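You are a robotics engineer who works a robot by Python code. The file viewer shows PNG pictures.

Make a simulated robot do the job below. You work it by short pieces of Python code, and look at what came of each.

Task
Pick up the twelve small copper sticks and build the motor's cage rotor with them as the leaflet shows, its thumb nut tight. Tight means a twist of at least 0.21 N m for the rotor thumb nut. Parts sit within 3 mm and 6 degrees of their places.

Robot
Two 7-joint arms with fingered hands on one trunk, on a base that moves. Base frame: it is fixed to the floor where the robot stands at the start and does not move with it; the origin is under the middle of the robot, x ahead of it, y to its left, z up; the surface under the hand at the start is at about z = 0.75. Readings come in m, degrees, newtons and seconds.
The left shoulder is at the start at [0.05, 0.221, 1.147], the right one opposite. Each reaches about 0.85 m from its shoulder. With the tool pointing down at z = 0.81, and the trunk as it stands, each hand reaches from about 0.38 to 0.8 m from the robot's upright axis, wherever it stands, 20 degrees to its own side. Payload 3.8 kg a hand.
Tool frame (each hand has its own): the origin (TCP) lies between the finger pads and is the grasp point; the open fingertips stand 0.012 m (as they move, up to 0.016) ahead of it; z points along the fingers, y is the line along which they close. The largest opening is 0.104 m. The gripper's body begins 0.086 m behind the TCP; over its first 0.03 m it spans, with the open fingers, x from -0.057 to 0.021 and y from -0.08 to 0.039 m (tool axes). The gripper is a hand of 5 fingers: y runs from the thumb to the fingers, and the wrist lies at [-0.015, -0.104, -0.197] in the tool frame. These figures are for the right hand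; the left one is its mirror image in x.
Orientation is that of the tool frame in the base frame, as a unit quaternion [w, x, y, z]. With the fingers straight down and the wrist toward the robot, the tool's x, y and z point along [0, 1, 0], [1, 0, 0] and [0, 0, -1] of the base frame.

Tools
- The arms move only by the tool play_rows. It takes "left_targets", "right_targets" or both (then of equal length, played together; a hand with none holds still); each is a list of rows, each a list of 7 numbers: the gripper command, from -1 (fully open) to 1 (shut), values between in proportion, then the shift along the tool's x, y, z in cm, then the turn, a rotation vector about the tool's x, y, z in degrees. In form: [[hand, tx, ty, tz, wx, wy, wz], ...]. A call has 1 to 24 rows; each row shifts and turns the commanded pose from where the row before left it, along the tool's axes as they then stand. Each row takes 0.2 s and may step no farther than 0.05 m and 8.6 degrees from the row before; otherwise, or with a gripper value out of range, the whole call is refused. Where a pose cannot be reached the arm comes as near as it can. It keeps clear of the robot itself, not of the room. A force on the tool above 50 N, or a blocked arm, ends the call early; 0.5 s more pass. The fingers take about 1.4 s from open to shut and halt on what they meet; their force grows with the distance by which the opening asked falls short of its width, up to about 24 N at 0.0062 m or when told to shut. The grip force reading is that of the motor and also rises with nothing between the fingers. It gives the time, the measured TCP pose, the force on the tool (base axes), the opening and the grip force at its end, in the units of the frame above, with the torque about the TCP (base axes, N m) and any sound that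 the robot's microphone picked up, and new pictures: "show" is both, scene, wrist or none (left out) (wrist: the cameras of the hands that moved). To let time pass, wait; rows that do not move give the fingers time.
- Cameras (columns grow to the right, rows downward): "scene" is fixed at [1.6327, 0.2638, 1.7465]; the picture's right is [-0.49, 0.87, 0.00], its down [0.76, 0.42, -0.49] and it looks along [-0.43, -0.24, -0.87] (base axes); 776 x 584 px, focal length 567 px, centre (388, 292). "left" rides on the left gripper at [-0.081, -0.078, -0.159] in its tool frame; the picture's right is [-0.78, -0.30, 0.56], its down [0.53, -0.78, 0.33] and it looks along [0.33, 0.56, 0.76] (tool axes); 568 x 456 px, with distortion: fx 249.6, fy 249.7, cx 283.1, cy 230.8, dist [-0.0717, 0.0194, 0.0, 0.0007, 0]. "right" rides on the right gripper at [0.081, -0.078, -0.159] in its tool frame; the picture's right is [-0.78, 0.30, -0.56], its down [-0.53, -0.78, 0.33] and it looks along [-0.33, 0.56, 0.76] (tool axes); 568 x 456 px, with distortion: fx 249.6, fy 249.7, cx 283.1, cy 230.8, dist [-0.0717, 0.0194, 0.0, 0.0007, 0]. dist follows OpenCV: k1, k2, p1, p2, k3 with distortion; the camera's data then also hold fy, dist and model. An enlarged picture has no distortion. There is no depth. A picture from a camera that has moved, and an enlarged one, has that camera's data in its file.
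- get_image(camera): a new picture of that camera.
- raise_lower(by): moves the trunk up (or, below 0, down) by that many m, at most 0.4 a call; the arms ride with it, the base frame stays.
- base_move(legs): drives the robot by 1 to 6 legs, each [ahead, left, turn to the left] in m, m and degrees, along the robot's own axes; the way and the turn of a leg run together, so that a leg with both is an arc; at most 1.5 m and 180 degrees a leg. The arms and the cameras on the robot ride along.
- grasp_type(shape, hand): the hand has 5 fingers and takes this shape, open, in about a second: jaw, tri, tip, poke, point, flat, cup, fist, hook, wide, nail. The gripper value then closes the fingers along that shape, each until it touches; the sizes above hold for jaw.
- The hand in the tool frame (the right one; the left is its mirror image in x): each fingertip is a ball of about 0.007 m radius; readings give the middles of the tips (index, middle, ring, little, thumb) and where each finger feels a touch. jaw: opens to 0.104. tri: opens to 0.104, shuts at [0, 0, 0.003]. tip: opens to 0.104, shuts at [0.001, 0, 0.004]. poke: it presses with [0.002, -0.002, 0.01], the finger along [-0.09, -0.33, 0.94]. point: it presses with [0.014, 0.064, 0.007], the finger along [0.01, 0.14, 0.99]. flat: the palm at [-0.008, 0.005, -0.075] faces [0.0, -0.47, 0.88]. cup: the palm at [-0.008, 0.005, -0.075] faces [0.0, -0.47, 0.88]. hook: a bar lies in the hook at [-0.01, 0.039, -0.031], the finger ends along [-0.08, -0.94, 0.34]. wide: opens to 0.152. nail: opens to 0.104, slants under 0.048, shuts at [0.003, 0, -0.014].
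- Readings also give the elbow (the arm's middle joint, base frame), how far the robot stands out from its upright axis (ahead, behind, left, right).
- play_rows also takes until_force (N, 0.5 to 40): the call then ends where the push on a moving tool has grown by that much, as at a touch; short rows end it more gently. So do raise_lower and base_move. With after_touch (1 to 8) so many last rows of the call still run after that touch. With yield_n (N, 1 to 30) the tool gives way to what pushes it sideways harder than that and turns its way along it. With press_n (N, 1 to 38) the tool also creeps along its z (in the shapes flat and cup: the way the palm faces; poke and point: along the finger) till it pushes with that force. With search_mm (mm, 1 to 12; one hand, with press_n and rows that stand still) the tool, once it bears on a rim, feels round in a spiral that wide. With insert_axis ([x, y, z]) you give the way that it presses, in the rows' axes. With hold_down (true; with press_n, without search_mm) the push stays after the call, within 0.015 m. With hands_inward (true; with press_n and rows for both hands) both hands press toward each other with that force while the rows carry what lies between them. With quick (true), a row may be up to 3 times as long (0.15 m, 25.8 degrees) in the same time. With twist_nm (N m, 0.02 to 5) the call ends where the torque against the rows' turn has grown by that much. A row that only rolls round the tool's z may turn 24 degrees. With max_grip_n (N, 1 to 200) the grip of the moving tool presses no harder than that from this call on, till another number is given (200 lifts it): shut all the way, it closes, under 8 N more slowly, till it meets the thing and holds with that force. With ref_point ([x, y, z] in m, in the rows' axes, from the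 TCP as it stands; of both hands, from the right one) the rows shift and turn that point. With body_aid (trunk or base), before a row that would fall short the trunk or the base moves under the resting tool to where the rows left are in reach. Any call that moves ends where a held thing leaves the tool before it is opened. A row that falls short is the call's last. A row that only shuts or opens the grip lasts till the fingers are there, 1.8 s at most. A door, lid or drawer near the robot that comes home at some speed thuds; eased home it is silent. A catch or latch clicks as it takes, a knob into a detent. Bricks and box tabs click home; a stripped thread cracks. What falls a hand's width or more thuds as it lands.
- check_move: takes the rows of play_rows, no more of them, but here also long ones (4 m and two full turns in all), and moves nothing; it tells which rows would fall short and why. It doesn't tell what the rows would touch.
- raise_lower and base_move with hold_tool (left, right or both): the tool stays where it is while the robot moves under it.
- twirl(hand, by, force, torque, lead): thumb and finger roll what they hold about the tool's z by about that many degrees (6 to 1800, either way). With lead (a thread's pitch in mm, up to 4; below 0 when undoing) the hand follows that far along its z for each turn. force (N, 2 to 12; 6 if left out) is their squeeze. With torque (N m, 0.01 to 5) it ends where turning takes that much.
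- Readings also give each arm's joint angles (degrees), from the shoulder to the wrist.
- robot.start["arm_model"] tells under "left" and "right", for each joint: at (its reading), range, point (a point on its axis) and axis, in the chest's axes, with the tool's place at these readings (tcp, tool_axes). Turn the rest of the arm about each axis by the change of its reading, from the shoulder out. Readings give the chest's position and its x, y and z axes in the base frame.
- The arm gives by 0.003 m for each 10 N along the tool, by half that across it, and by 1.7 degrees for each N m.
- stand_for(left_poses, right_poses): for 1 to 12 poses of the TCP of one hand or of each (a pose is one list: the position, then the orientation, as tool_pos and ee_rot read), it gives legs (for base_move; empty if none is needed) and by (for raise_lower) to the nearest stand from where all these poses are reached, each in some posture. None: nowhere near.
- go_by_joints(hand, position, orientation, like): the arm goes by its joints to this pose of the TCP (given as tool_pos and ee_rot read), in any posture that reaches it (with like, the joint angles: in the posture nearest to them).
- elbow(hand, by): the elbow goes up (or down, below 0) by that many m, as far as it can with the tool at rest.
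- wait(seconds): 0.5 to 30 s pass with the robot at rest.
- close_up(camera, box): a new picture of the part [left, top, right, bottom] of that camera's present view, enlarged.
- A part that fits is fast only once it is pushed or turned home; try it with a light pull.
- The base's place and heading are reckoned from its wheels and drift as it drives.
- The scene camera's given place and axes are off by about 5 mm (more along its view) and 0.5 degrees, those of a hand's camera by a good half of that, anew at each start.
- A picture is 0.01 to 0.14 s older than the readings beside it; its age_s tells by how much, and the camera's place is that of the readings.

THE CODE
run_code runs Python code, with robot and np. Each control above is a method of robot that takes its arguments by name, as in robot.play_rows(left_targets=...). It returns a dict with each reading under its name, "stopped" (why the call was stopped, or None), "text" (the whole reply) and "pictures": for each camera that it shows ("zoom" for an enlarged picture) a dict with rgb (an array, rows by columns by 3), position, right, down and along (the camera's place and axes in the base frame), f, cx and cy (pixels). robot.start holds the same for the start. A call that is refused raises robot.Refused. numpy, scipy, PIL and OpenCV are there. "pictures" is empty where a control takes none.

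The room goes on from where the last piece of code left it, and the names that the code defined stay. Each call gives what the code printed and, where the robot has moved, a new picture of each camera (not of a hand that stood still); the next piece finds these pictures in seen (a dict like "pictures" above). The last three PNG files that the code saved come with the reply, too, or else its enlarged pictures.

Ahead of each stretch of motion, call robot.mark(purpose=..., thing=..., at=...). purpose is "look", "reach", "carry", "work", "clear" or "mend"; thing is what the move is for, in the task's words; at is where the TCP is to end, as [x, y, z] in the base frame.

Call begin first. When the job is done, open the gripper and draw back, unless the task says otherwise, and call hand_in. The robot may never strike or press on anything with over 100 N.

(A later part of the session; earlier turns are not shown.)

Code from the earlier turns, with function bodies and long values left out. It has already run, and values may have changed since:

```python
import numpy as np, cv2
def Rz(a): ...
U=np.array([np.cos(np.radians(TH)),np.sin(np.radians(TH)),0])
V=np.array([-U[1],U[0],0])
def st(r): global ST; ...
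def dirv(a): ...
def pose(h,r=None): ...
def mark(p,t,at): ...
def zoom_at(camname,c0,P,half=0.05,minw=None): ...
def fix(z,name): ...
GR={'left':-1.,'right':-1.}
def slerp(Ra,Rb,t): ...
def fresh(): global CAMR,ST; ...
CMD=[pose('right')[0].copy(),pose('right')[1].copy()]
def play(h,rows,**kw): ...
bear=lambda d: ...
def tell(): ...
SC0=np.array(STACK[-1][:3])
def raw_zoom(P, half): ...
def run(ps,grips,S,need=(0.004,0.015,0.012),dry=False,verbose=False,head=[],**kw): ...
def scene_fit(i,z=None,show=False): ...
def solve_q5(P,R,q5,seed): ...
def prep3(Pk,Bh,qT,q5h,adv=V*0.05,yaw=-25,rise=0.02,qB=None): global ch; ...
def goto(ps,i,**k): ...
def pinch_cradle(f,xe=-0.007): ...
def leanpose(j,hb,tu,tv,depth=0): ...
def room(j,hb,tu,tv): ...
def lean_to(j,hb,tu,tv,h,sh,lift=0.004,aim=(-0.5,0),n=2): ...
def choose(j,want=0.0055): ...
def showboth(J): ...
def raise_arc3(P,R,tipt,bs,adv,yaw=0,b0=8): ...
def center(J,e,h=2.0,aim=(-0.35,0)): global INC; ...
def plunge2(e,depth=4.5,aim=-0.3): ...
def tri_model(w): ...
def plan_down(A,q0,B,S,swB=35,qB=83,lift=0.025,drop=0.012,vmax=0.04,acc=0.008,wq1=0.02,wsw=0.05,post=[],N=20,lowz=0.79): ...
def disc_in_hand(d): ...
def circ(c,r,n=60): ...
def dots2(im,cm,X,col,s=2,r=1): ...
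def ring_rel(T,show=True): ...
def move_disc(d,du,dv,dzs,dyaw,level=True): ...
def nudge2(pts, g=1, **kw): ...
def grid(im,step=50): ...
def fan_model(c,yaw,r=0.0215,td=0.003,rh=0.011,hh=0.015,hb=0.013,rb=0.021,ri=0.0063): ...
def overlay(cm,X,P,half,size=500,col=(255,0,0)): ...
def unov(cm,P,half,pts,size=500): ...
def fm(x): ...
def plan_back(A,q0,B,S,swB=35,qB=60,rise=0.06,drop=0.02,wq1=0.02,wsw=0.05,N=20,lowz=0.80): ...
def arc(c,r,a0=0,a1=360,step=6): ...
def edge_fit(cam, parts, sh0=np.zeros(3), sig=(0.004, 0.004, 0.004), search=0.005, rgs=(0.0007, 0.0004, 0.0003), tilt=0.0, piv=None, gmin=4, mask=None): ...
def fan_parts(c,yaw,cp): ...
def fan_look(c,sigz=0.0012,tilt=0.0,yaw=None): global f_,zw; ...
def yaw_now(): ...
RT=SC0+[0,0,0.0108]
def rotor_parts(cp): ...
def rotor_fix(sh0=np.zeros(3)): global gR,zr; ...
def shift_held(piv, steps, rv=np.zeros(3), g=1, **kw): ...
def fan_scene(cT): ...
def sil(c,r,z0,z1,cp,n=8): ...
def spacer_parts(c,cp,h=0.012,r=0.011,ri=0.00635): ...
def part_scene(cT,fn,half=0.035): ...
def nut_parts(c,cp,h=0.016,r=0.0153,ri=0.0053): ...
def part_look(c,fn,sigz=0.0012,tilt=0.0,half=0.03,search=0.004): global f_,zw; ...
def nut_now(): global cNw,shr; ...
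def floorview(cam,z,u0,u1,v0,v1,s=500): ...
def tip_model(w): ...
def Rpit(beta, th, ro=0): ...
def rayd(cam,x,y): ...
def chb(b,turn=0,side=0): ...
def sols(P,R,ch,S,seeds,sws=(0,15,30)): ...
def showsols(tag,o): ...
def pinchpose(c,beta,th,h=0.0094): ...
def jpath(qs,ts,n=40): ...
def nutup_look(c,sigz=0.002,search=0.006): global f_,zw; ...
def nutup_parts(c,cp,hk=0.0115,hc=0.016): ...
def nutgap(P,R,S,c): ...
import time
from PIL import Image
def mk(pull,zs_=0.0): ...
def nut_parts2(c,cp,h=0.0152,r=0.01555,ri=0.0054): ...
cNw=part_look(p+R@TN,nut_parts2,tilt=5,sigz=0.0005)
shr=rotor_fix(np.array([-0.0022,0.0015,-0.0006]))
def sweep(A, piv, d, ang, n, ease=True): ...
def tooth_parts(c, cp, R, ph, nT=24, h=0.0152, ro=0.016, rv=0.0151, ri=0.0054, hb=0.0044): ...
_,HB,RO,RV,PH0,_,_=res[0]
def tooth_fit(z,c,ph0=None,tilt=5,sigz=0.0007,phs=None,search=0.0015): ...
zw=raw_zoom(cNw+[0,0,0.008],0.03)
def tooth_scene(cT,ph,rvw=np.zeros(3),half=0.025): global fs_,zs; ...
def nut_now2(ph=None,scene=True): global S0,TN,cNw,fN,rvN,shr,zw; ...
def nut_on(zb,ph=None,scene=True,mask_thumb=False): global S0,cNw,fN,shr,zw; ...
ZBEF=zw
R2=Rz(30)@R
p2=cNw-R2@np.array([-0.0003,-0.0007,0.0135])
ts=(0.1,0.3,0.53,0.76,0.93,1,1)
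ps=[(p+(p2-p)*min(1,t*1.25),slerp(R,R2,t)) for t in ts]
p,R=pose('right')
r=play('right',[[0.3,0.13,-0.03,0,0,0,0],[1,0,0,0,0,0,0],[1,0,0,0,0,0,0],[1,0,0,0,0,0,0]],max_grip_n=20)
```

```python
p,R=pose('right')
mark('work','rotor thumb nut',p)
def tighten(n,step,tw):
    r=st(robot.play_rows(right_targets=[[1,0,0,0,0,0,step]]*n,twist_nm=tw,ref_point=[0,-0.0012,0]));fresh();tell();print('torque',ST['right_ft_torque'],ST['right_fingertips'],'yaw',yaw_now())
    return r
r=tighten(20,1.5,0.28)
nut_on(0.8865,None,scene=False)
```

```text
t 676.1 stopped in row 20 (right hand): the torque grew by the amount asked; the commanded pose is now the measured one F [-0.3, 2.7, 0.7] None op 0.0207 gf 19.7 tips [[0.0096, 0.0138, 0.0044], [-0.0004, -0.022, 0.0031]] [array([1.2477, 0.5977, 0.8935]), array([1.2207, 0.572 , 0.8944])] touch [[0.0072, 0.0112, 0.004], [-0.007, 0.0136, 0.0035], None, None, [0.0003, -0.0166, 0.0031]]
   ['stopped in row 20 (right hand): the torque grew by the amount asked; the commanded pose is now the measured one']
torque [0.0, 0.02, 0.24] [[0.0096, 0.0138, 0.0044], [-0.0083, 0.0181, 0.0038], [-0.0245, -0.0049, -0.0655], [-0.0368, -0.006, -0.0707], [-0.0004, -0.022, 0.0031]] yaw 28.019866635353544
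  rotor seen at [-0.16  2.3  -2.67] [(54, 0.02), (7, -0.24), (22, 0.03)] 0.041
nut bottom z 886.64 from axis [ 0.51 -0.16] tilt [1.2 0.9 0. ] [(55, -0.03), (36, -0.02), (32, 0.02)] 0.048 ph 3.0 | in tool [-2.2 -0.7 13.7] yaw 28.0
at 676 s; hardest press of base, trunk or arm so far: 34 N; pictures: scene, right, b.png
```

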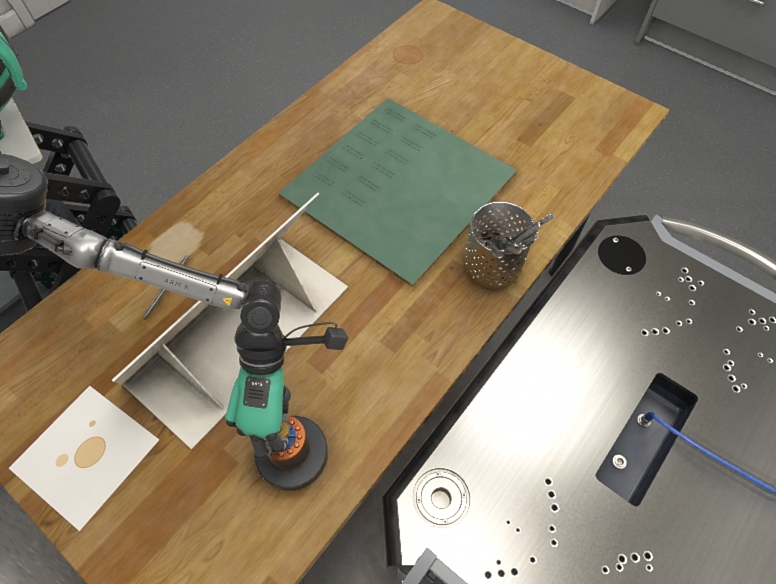

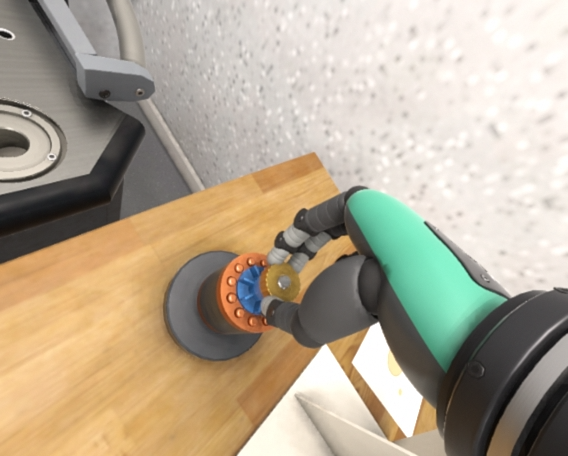

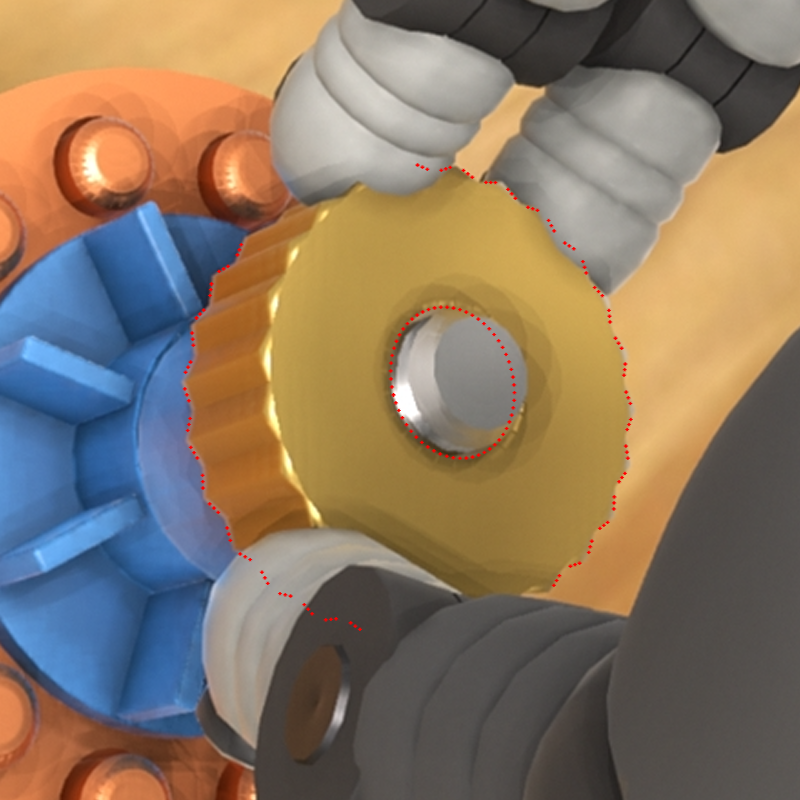

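```python
mark('work','rotor thumb nut',pose('right')[0])
r=tighten(8,1.0,0.08)
Ts=[ST['right_ft_torque'][2]]
for i in range(2):
    r=st(robot.wait(seconds=0.5));Ts.append(r['right_ft_torque'][2])
fresh();tell();print(Ts)
nut_on(0.8865,None,scene=False)
```

```text
t 677.9 None F [1.9, 9.7, 1.2] None op 0.0201 gf 20.1 tips [[0.0088, 0.0126, 0.0027], [0.0044, -0.0194, 0.0017]] [array([1.2474, 0.5982, 0.8945]), array([1.2187, 0.5832, 0.8954])] touch [[0.0061, 0.0107, 0.0026], [-0.0071, 0.0139, 0.0041], None, None, [0.0018, -0.0155, 0.0016]]
torque [-0.01, -0.08, 0.06] [[0.0088, 0.0126, 0.0027], [-0.0076, 0.0176, 0.0043], [-0.0245, -0.0049, -0.0655], [-0.0368, -0.006, -0.0707], [0.0044, -0.0194, 0.0017]] yaw 19.831450951818574
 t 678.9 None F [0.6, 10.4, 0.8] [1.01, 11.02, 1.21] op 0.0205 gf 19.8 tips [[0.0083, 0.0125, 0.0033], [0.0033, -0.0202, 0.0021]] [array([1.2473, 0.598 , 0.8942]), array([1.2183, 0.5822, 0.8952])] touch [[0.006, 0.01, 0.003], [-0.0068, 0.0145, 0.0042], None, None, [0.0006, -0.015, 0.0012]]
[0.06, 0.04, 0.02]
  rotor seen at [-1.37  2.56 -2.83] [(55, 0.02), (10, -0.21), (21, 0.04)] 0.049
nut bottom z 887.93 from axis [-0.14  0.02] tilt [3.9 1.5 0.1] [(43, -0.02), (30, 0.05), (29, -0.03)] 0.071 ph 3.0 | in tool [-4.9 -1.6 12.1] yaw 19.8
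at 679 s; hardest press of base, trunk or arm so far: 34 N; pictures: scene, right, b.png
```

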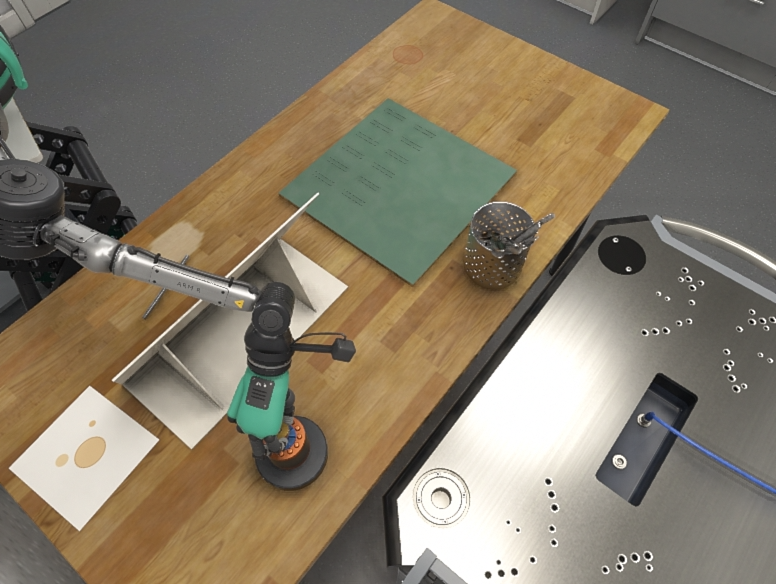

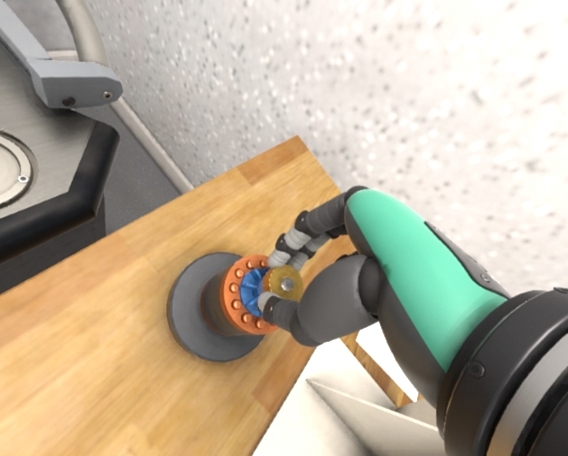

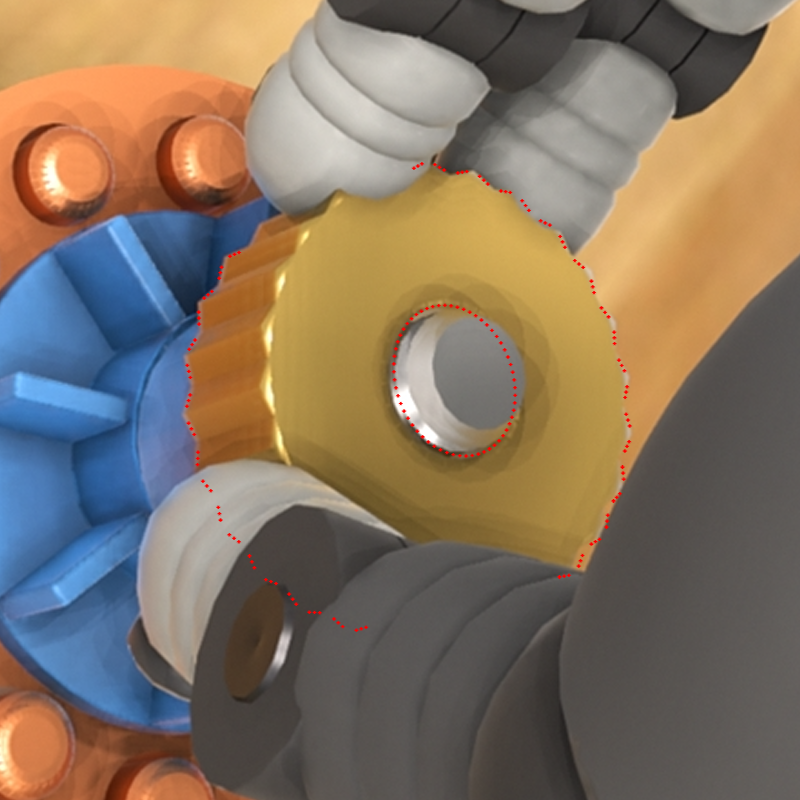

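```python
p,R=pose('right');cA=SC0+shr+U*0.00058;cA[2]=0.8866+shr[2]
R2=Rz(35)@R;p2=cA-R2@np.array([0.0008,-0.0012,0.0135])-R@np.array([-0.0010,0,0])
mark('mend','rotor thumb nut',p2)
ts=(0.1,0.3,0.53,0.76,0.93,1,1)
ps=[(p+(p2-p)*min(1,t*1.25),slerp(R,R2,t)) for t in ts]
r=run(ps,[0.0,0.0,0.0,0.0,0.05,0.1,0.1],tri_model(0.045),head=[[0.0,0,0,0,0,0,0]]);tell();print(ST['right_ft_torque'])
nut_on(0.8865,None,scene=False);print(ST['right_fingertips'],ST.get("right joints allow a turn about the tool's z of"))
```

```text
q[ 34 109 -74  71  79 -47  91] sw  46 err0.000 marg 38(j2) dq  7 fore0.088 leaf0.070 cup0.318 arb0.008 low0.885 7
  track [-2.6935 -0.0048  1.3307] [  0.2456   0.1011 -36.1133]
 t 682.7 None F [0.5, 0.5, 0.6] None op 0.0469 gf 0.1 tips [[0.0089, 0.0297, 0.0037], [-0.0005, -0.0307, 0.0025]] [array([1.2505, 0.6076, 0.8955]), array([1.2231, 0.5529, 0.8963])] touch None
[0.03, 0.04, -0.02]
  rotor seen at [-2.34  1.47 -1.66] [(54, 0.02), (7, -0.25), (20, 0.05)] 0.056
nut bottom z 886.69 from axis [0.56 0.2 ] tilt [0.2 1.3 0. ] [(69, -0.02), (51, -0.01), (26, -0.01)] 0.045 ph 4.5 | in tool [ 2.8  0.2 13.9] yaw 54.6
[[0.0089, 0.0297, 0.0037], [-0.0097, 0.0297, 0.0042], [-0.0245, -0.0072, -0.0546], [-0.0358, -0.0077, -0.0613], [-0.0005, -0.0307, 0.0025]] [50.0, -30.0]
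at 683 s; hardest press of base, trunk or arm so far: 34 N; pictures: scene, right, b.png
```

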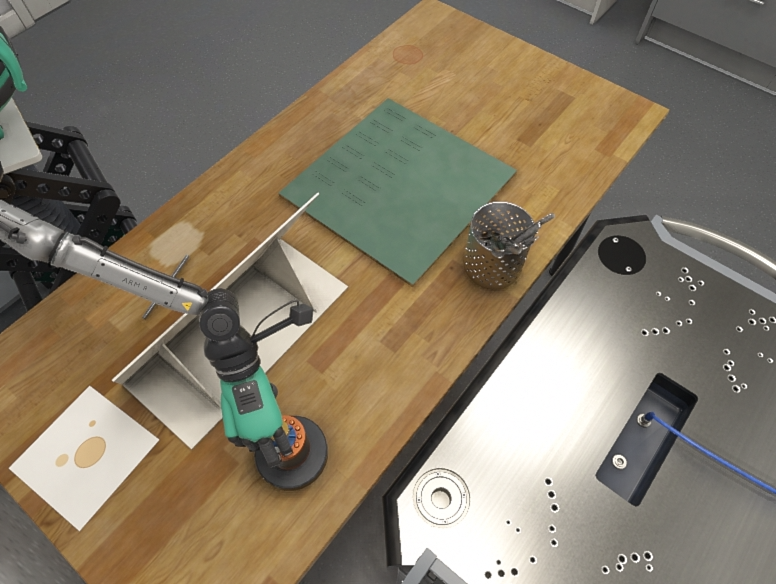

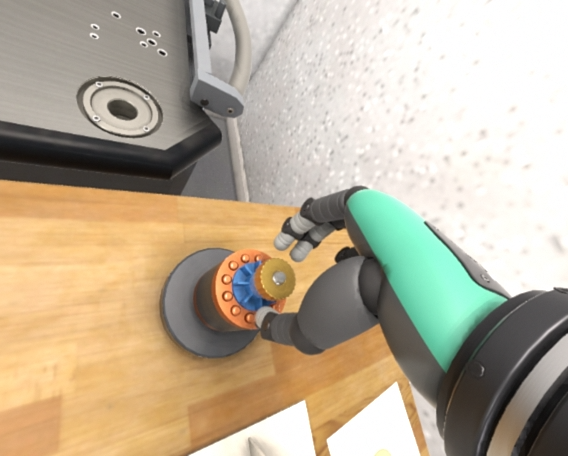

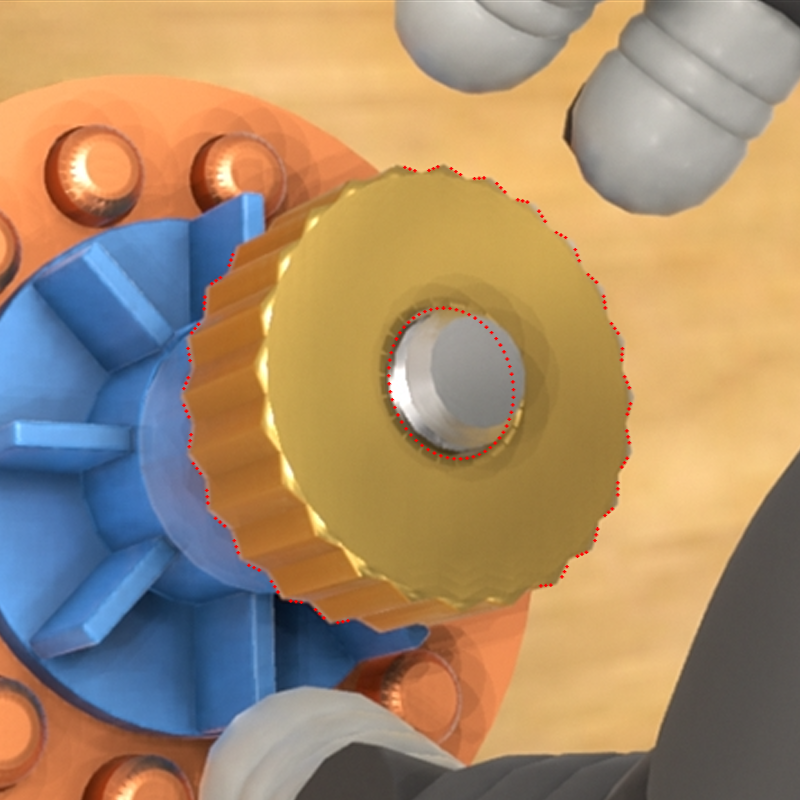

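```python
def fine_ph():
    out=[]
    for ph_ in fN['ph']+np.arange(-2,2.1,0.33):
        c=cNw.copy();f=edge_fit(zw,tooth_parts(c,zw['position'],None,ph_,24,ro=RO,rv=RV,hb=HB)[:2],sh0=np.array([1e-5,1e-5,0]),sig=(0.0003,0.0003,0.0003),search=0,rgs=(0.0003,0.0002),tilt=1.5,piv=c+[0,0,0.009])
        out.append((round(ph_,2),round(f['med'],3)))
    print(sorted(out,key=lambda x:x[1])[:4])
fine_ph()
p,R=pose('right');CMD[0]=p.copy();CMD[1]=R.copy()
mark('work','rotor thumb nut',p+R@np.array([0.0012,0.0009,0]))
r=play('right',[[0.3,0.12,0.09,0,0,0,0],[1,0,0,0,0,0,0],[1,0,0,0,0,0,0],[1,0,0,0,0,0,0]],max_grip_n=200);tell();print(ST['right_ft_torque'],ST['right_fingertips'])
nut_on(0.8865,4.5,scene=False)
```

```text
[(np.float64(3.82), np.float64(0.016)), (np.float64(3.49), np.float64(0.018)), (np.float64(4.15), np.float64(0.022)), (np.float64(3.16), np.float64(0.027))]
  track [ 0.5837  0.4142 -0.966 ] [-0.031   0.1291  0.1957]
 t 684.6 None F [1.1, 1.1, 0.1] [0.3, 0.48, 0.2] op 0.0246 gf 16.8 tips [[0.0079, 0.018, 0.0047], [0.0004, -0.022, 0.0038]] [array([1.2445, 0.5994, 0.8934]), array([1.2276, 0.5624, 0.8941])] touch [[0.0079, 0.0132, 0.004], [-0.0076, 0.0124, 0.0039], None, None, [-0.0001, -0.0174, 0.0033]]
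[0.02, 0.01, 0.02] [[0.0079, 0.018, 0.0047], [-0.0106, 0.0157, 0.0031], [-0.0251, -0.0072, -0.0599], [-0.036, -0.0069, -0.0665], [0.0004, -0.022, 0.0038]]
  rotor seen at [-1.58  1.75 -2.25] [(56, 0.02), (11, -0.22), (19, 0.01)] 0.041
nut bottom z 886.76 from axis [0.58 0.08] tilt [1.4 0.4 0. ] [(59, -0.02), (40, -0.02), (26, -0.02)] 0.046 ph 3.0 | in tool [ 1.3 -0.8 13.5] yaw 54.8
at 685 s; hardest press of base, trunk or arm so far: 34 N; pictures: scene, right, b.png
```

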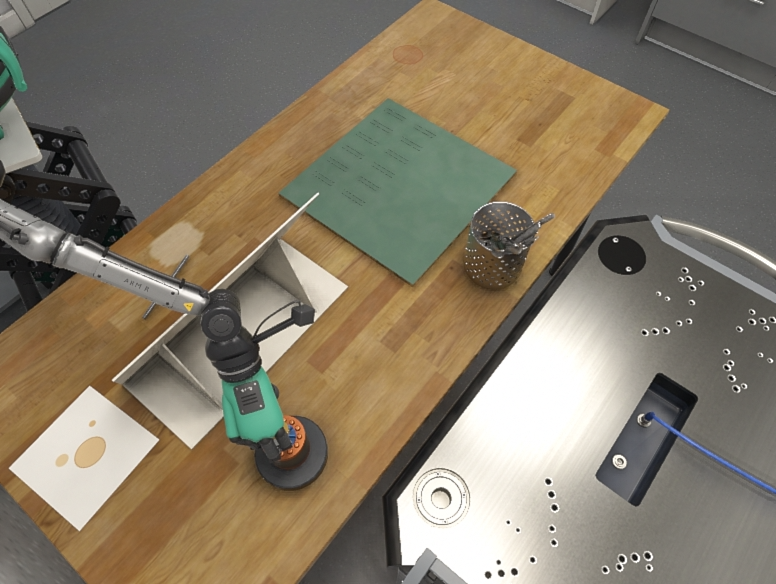

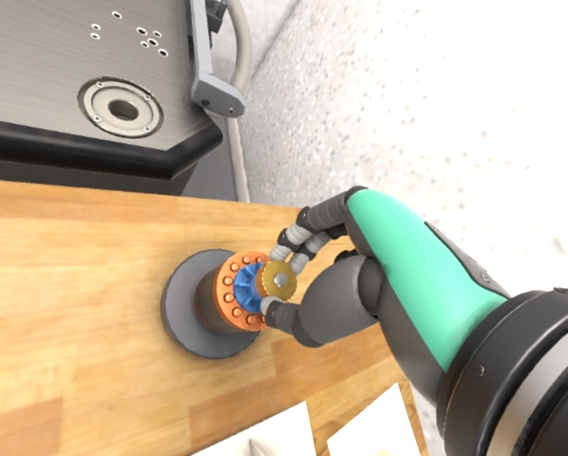

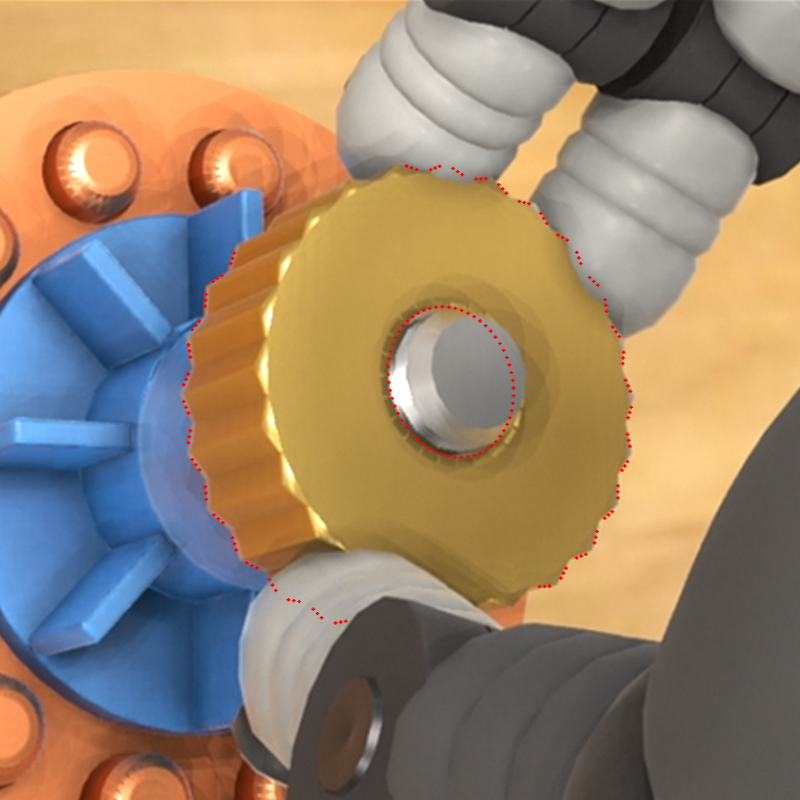

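```python
mark('work','rotor thumb nut',pose('right')[0])
r=st(robot.play_rows(right_targets=[[1,0,0,0,0,0,0]]*3+[[1,0,0,0,0,0,2.0]]*13,twist_nm=0.30,ref_point=[0.0008,-0.001,0]));fresh();tell();print('torque',ST['right_ft_torque'],ST['right_fingertips'],'yaw',yaw_now())
nut_on(0.8866,None,scene=False);fine_ph()
```

```text
t 689.8 None F [-0.4, 3.9, -0.7] None op 0.0208 gf 24.3 tips [[0.0082, 0.0171, 0.0041], [0.0019, -0.0199, 0.003]] [array([1.2496, 0.5953, 0.8939]), array([1.2203, 0.5719, 0.8952])] touch [[0.0069, 0.0144, 0.0041], [-0.0071, 0.0134, 0.0038], None, None, [0.0024, -0.0158, 0.003]]
torque [0.01, -0.04, 0.21] [[0.0082, 0.0171, 0.0041], [-0.009, 0.0171, 0.0043], [-0.025, -0.0055, -0.0649], [-0.037, -0.0061, -0.0711], [0.0019, -0.0199, 0.003]] yaw 29.012560872071028
  rotor seen at [-1.81  1.63 -2.33] [(56, 0.03), (9, -0.21), (20, 0.11)] 0.064
nut bottom z 887.25 from axis [ 0.21 -0.02] tilt [-2.2  3.5 -0.1] [(48, -0.03), (28, 0.01), (32, -0.03)] 0.072 ph 3.0 | in tool [ 0.2 -0.  13.1] yaw 29.0
[(np.float64(1.0), np.float64(0.027)), (np.float64(1.33), np.float64(0.033)), (np.float64(1.66), np.float64(0.054)), (np.float64(1.99), np.float64(0.06))]
at 690 s; hardest press of base, trunk or arm so far: 34 N; pictures: scene, right, b.png
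```

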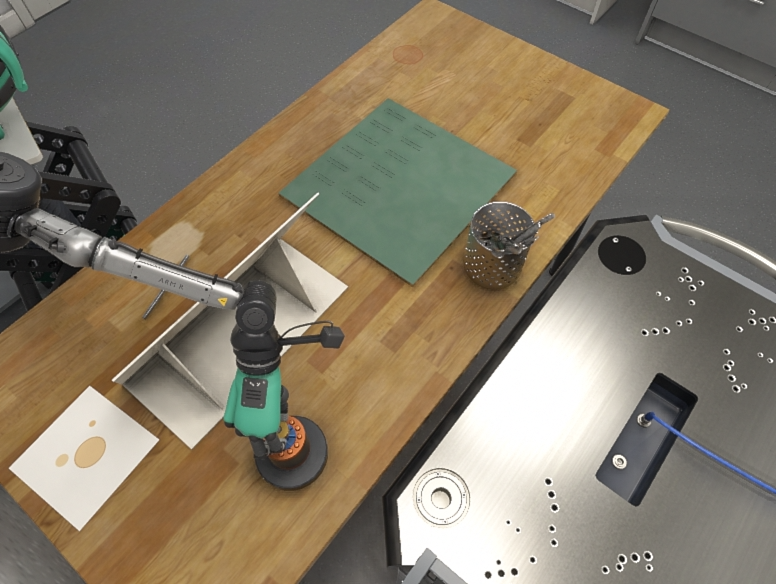

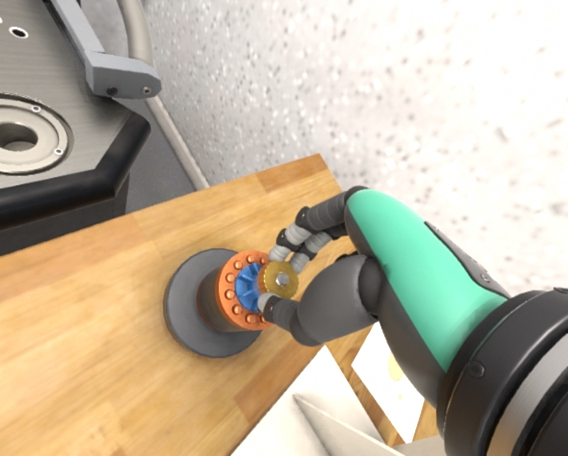

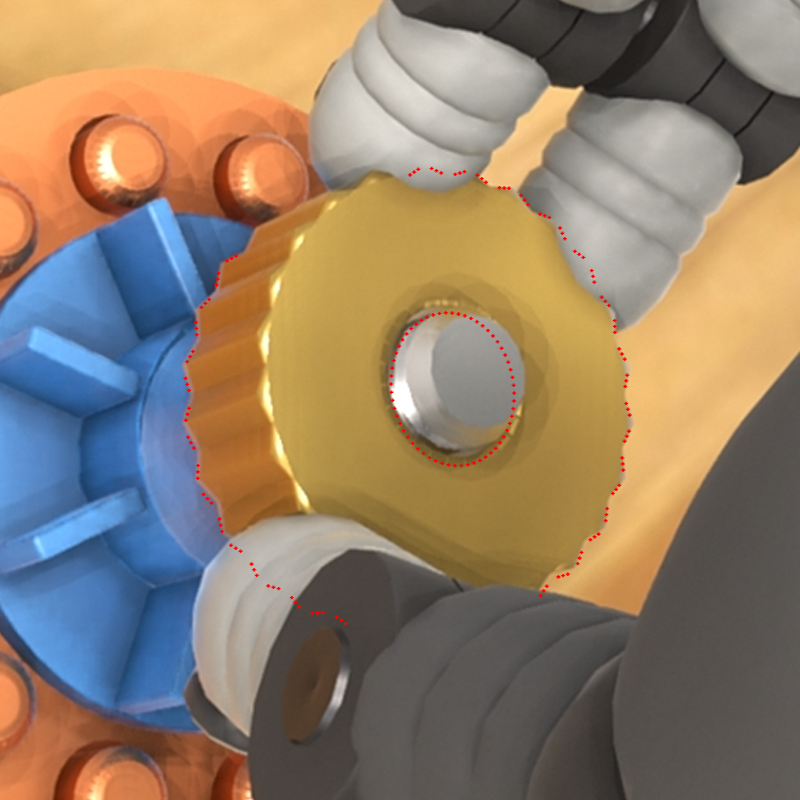

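```python
def fine_fit(z,c,phs=np.arange(0,15,0.5),show=None):
    out=[]
    for ph_ in phs:
        f=edge_fit(z,tooth_parts(c,z['position'],None,ph_,24,ro=RO,rv=RV,hb=HB)[:2],sh0=np.array([1e-5,1e-5,0]),sig=(0.001,0.001,1e-5),search=0,rgs=(0.0005,0.0003,0.0002),tilt=0.01,piv=c+[0,0,0.009])
        if f: out.append((f['med'],ph_,f))
    out.sort(key=lambda x:x[0]);_,ph_,f=out[0]
    ct=c.copy();ct[2]=c[2]+0.9052-0.8866;b=bear((z['position']-c)*[1,1,0])
    g=edge_fit(z,[arc(ct,0.00385,step=3)],sh0=f['sh']*[1,1,0]+1e-6,sig=(0.001,0.001,1e-5),search=0,rgs=(0.0005,0.0003,0.0002),tilt=0.01,gmin=2)
    d=f['sh']-g['sh'];e=dirv(b);ry=z['position']-ct;k=ry[2]/np.linalg.norm(ry[:2])
    print('ph',[(round(x[1],2),round(x[0],3)) for x in out[:3]],f['n'],g['n'],'%.3f'%g['med'],'height change %.3f mm'%(-d@e*k*1000),'side %.3f'%(np.cross([0,0,1],e)@d*1000))
    return overlay(z,np.vstack([f['X'],g['X']]),c+[0,0,0.011],0.021,700)
def axis_pt(sh): c=SC0+sh+U*0.00058+V*0.00005;c[2]=0.8866+sh[2];return c
cNow=axis_pt(shr);cBef=axis_pt((U*-1.63+V*2.84+[0,0,-1.71])/1000);ZS2=zw;cS2=cNow
Image.fromarray(np.hstack([fine_fit(ZBEF,cBef),fine_fit(zw,cNow)])).save('a.png')
```

```text
ph [(np.float64(9.5), np.float64(0.051)), (np.float64(9.0), np.float64(0.059)), (np.float64(8.5), np.float64(0.074))] [(69, -0.04), (49, -0.11)] [(106, 0.1)] 0.105 height change 0.217 mm side 0.048
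ph [(np.float64(0.5), np.float64(0.042)), (np.float64(13.5), np.float64(0.046)), (np.float64(0.0), np.float64(0.056))] [(49, -0.03), (34, -0.06)] [(86, 0.1)] 0.096 height change 0.076 mm side 0.163
at 690 s; hardest press of base, trunk or arm so far: 34 N; pictures: a.png
```

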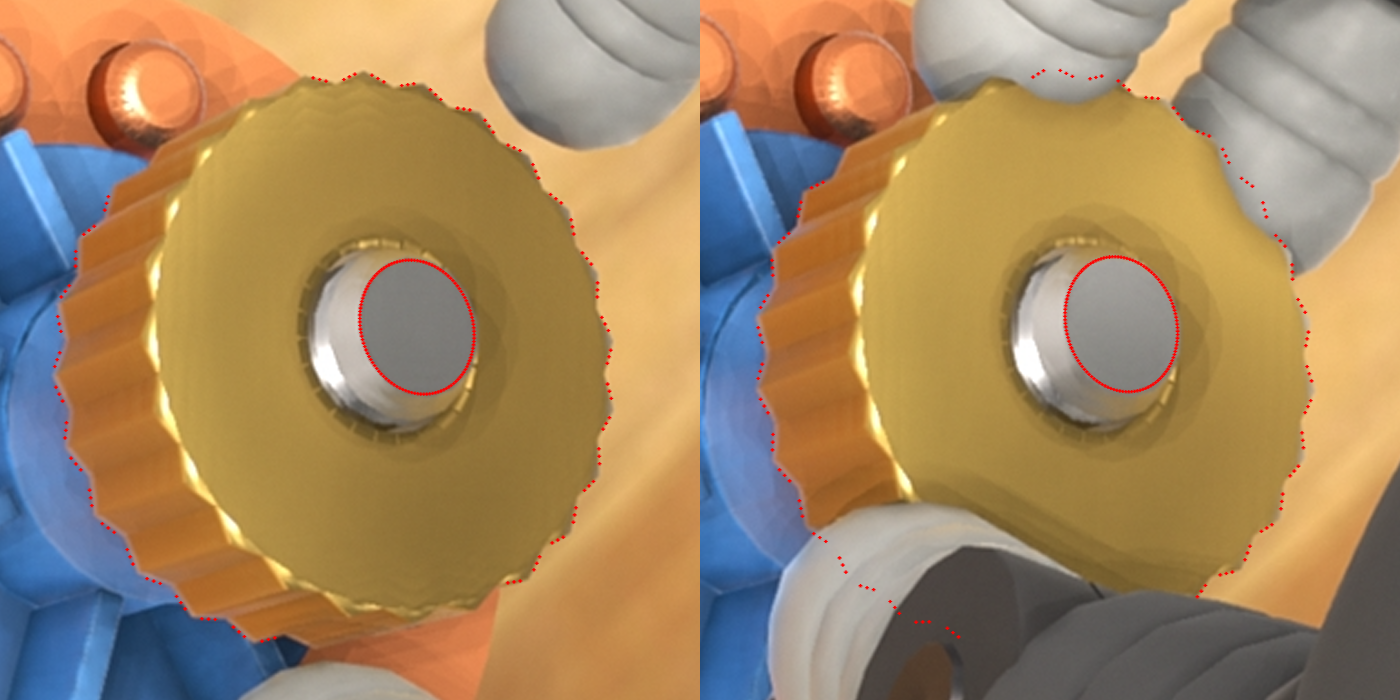

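```python
mark('work','rotor thumb nut',pose('right')[0])
r=st(robot.play_rows(right_targets=[[1,-0.04,0,0,0,0,3.0]]*2,twist_nm=0.12,ref_point=[0.0002,0,0]));fresh();tell();print('torque',ST['right_ft_torque'],ST['right_fingertips'],'yaw',yaw_now())
shr=rotor_fix(shr+1e-5);cNow=axis_pt(shr);zw=raw_zoom(cNow+[0,0,0.008],0.03)
p,R=pose('right');print('nut in tool',(R.T@(cNow-p)*1000).round(1))
Image.fromarray(np.hstack([fine_fit(ZS2,cS2),fine_fit(zw,cNow)])).save('a.png')
```

```text
t 690.5 None F [-1.5, 8.2, 0.8] None op 0.0208 gf 23.7 tips [[0.0082, 0.0171, 0.0041], [0.0001, -0.0198, 0.0022]] [array([1.2514, 0.5957, 0.8922]), array([1.2207, 0.5736, 0.8942])] touch [[0.0074, 0.0126, 0.0037], [-0.0069, 0.0141, 0.0041], None, None, [0.0015, -0.016, 0.002]]
torque [0.01, -0.06, 0.27] [[0.0082, 0.0171, 0.0041], [-0.0087, 0.0182, 0.0038], [-0.025, -0.0055, -0.0649], [-0.037, -0.0061, -0.0711], [0.0001, -0.0198, 0.0022]] yaw 23.333122886748804
  rotor seen at [-0.99  2.97 -3.91] [(55, 0.02), (6, -0.25), (20, 0.01)] 0.047
nut in tool [-0.3  0.7 13.6]
ph [(np.float64(0.5), np.float64(0.042)), (np.float64(13.5), np.float64(0.046)), (np.float64(0.0), np.float64(0.056))] [(49, -0.03), (34, -0.06)] [(86, 0.1)] 0.096 height change 0.076 mm side 0.163
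ph [(np.float64(0.0), np.float64(0.048)), (np.float64(14.5), np.float64(0.049)), (np.float64(13.5), np.float64(0.052))] [(45, -0.05), (36, -0.04)] [(83, 0.08)] 0.083 height change 0.134 mm side 0.155
at 690 s; hardest press of base, trunk or arm so far: 34 N; pictures: scene, right, a.png
```

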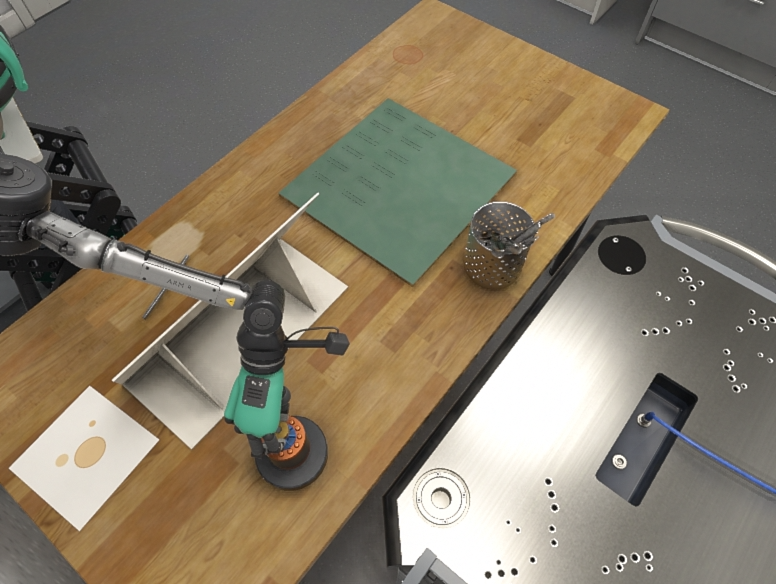

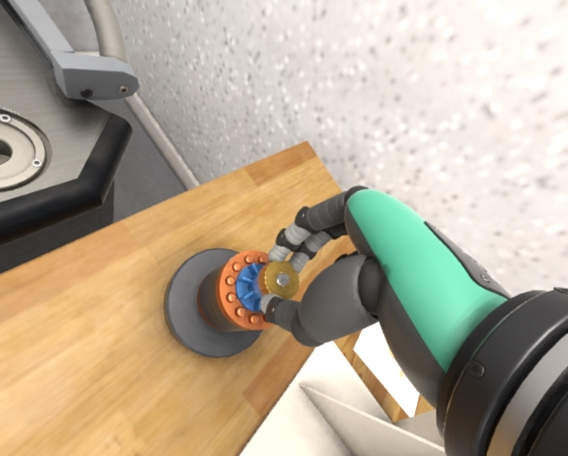

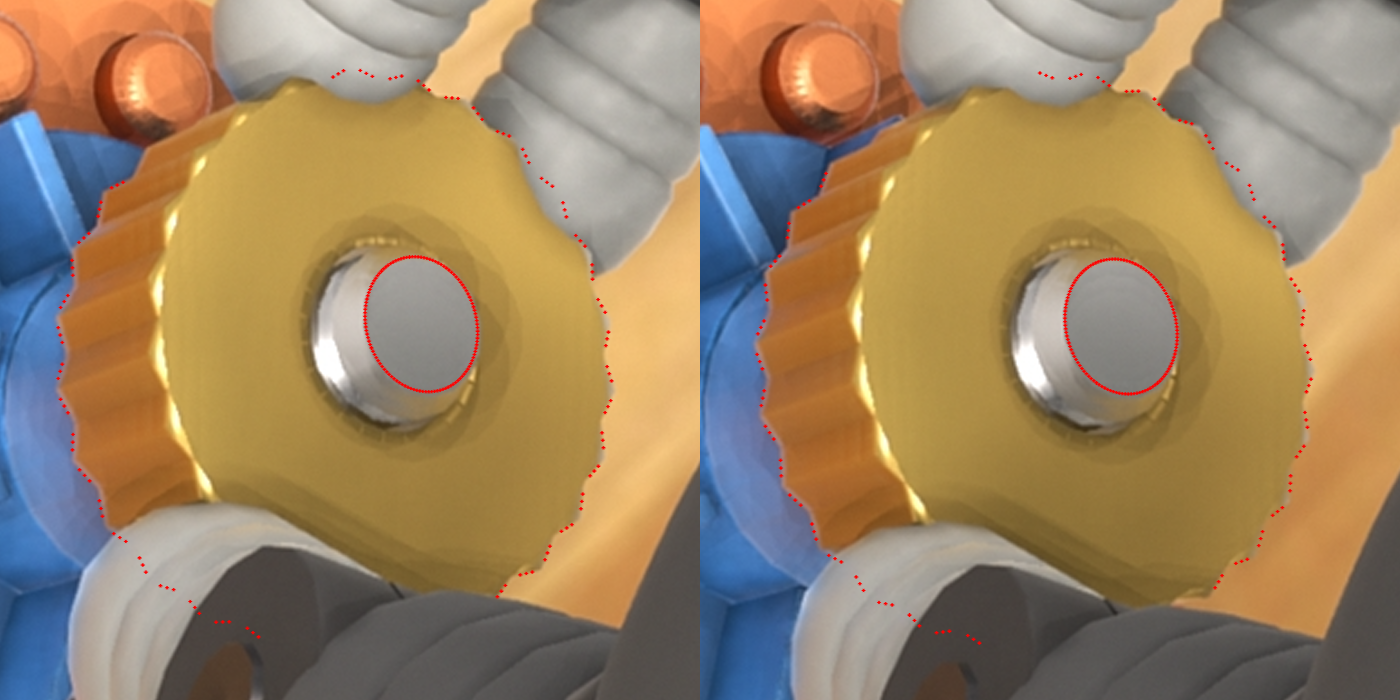

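```python
p,R=pose('right');pe=p+[0,0,0.13]-V*0.01
mark('clear','rotor thumb nut',pe)
ps=[(p+(pe-p)*t,R) for t in (0.04,0.15,0.33,0.55,0.76,0.92,1)]
r=run(ps,[-0.3,-0.6,-0.85,-1,-1,-1,-1],tri_model(0.05),head=[[0.0,0,0,0,0,0,0]]);tell()
shr=rotor_fix(shr+1e-5);cNow=axis_pt(shr)
zw=raw_zoom(RT+[0,0,-0.01],0.075)
S0=robot.get_image(camera='scene')['pictures']['scene'];zs=fix(zoom_at('scene',fix(S0,'scene'),RT,0.065),'scene')
Image.fromarray(zs['rgb']).save('a.png');Image.fromarray(cv2.resize(zw['rgb'],None,fx=1.6,fy=1.6,interpolation=cv2.INTER_CUBIC)).save('b.png')
```

```text
q[ 38 108 -52  64  76 -87 102] sw  24 err0.000 marg 28(j6) dq  3 fore0.097 leaf0.103 cup0.322 arb0.014 low0.889 7
  track [-2.3826 -0.6965 -0.408 ] [ -0.1245   0.5342 -31.6729]
 t 694.8 None F [-0.6, -0.4, -0.3] None op 0.0967 gf 0.1 tips [[0.0095, 0.0566, 0.0032], [-0.0006, -0.0599, 0.0011]] [array([1.2902, 0.6003, 1.0252]), array([1.1868, 0.5456, 1.0276])] touch None
  rotor seen at [-0.16  2.59 -1.5 ] [(65, 0.03), (17, -0.18), (16, 0.0)] 0.061
at 696 s; hardest press of base, trunk or arm so far: 34 N; pictures: scene, right, a.png, b.png
```

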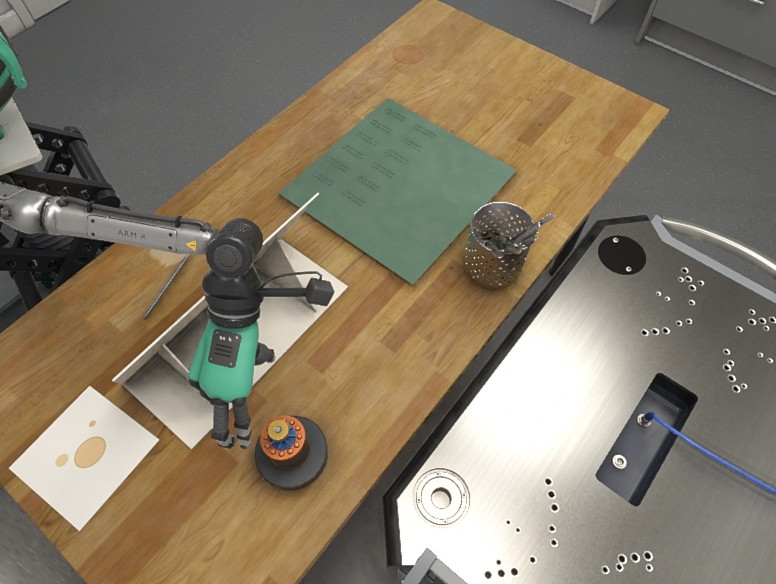

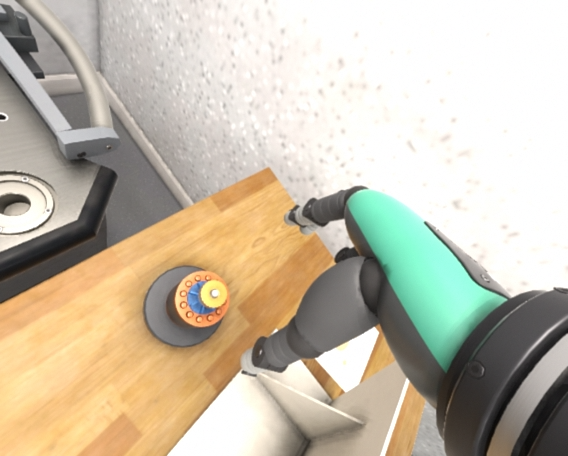

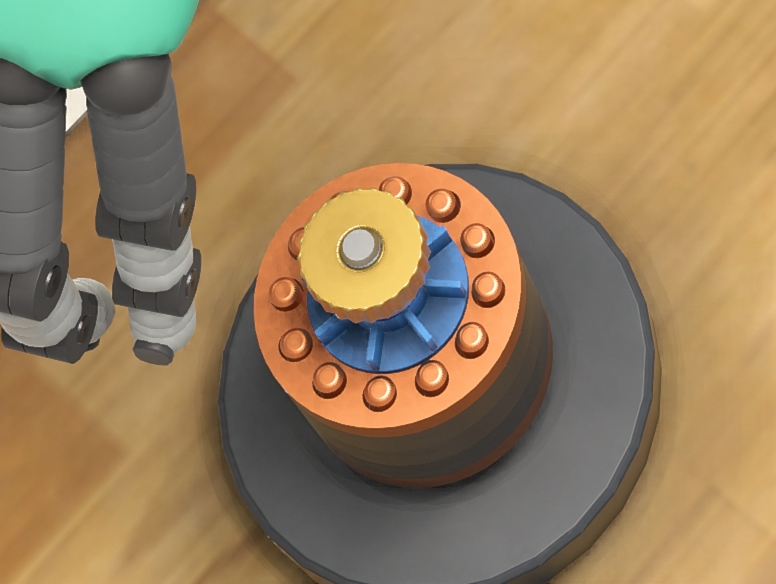

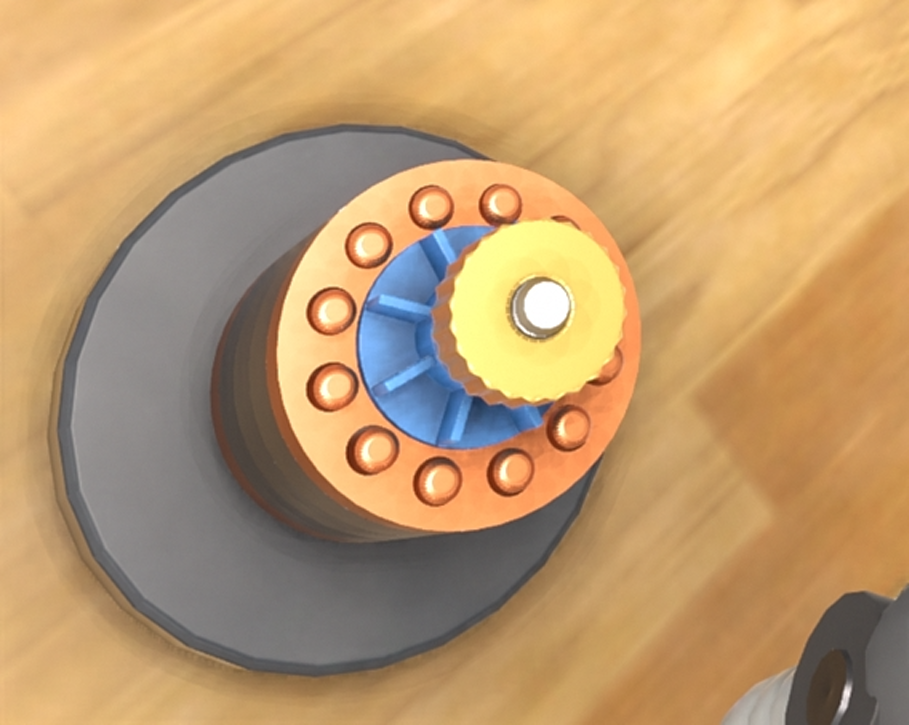

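```python
a=robot.start['pictures']['scene']['rgb'];b=S0['rgb']
Image.fromarray(np.hstack([a,b])).save('a.png')
Image.fromarray(((a.astype(float)+b)/2).astype(np.uint8)).resize((1164,876),Image.BICUBIC).save('b.png')
z=raw_zoom(cNow+[0,0,0.008],0.03);Image.fromarray(fine_fit(z,cNow)).save('c.png')
print(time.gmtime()[3:5])
```

```text
ph [(np.float64(1.0), np.float64(0.054)), (np.float64(0.5), np.float64(0.065)), (np.float64(12.5), np.float64(0.073))] [(49, -0.05), (44, -0.07)] [(79, 0.11)] 0.110 height change 0.195 mm side 0.127
(11, 29)
at 698 s; hardest press of base, trunk or arm so far: 34 N; pictures: a.png, b.png, c.png
```

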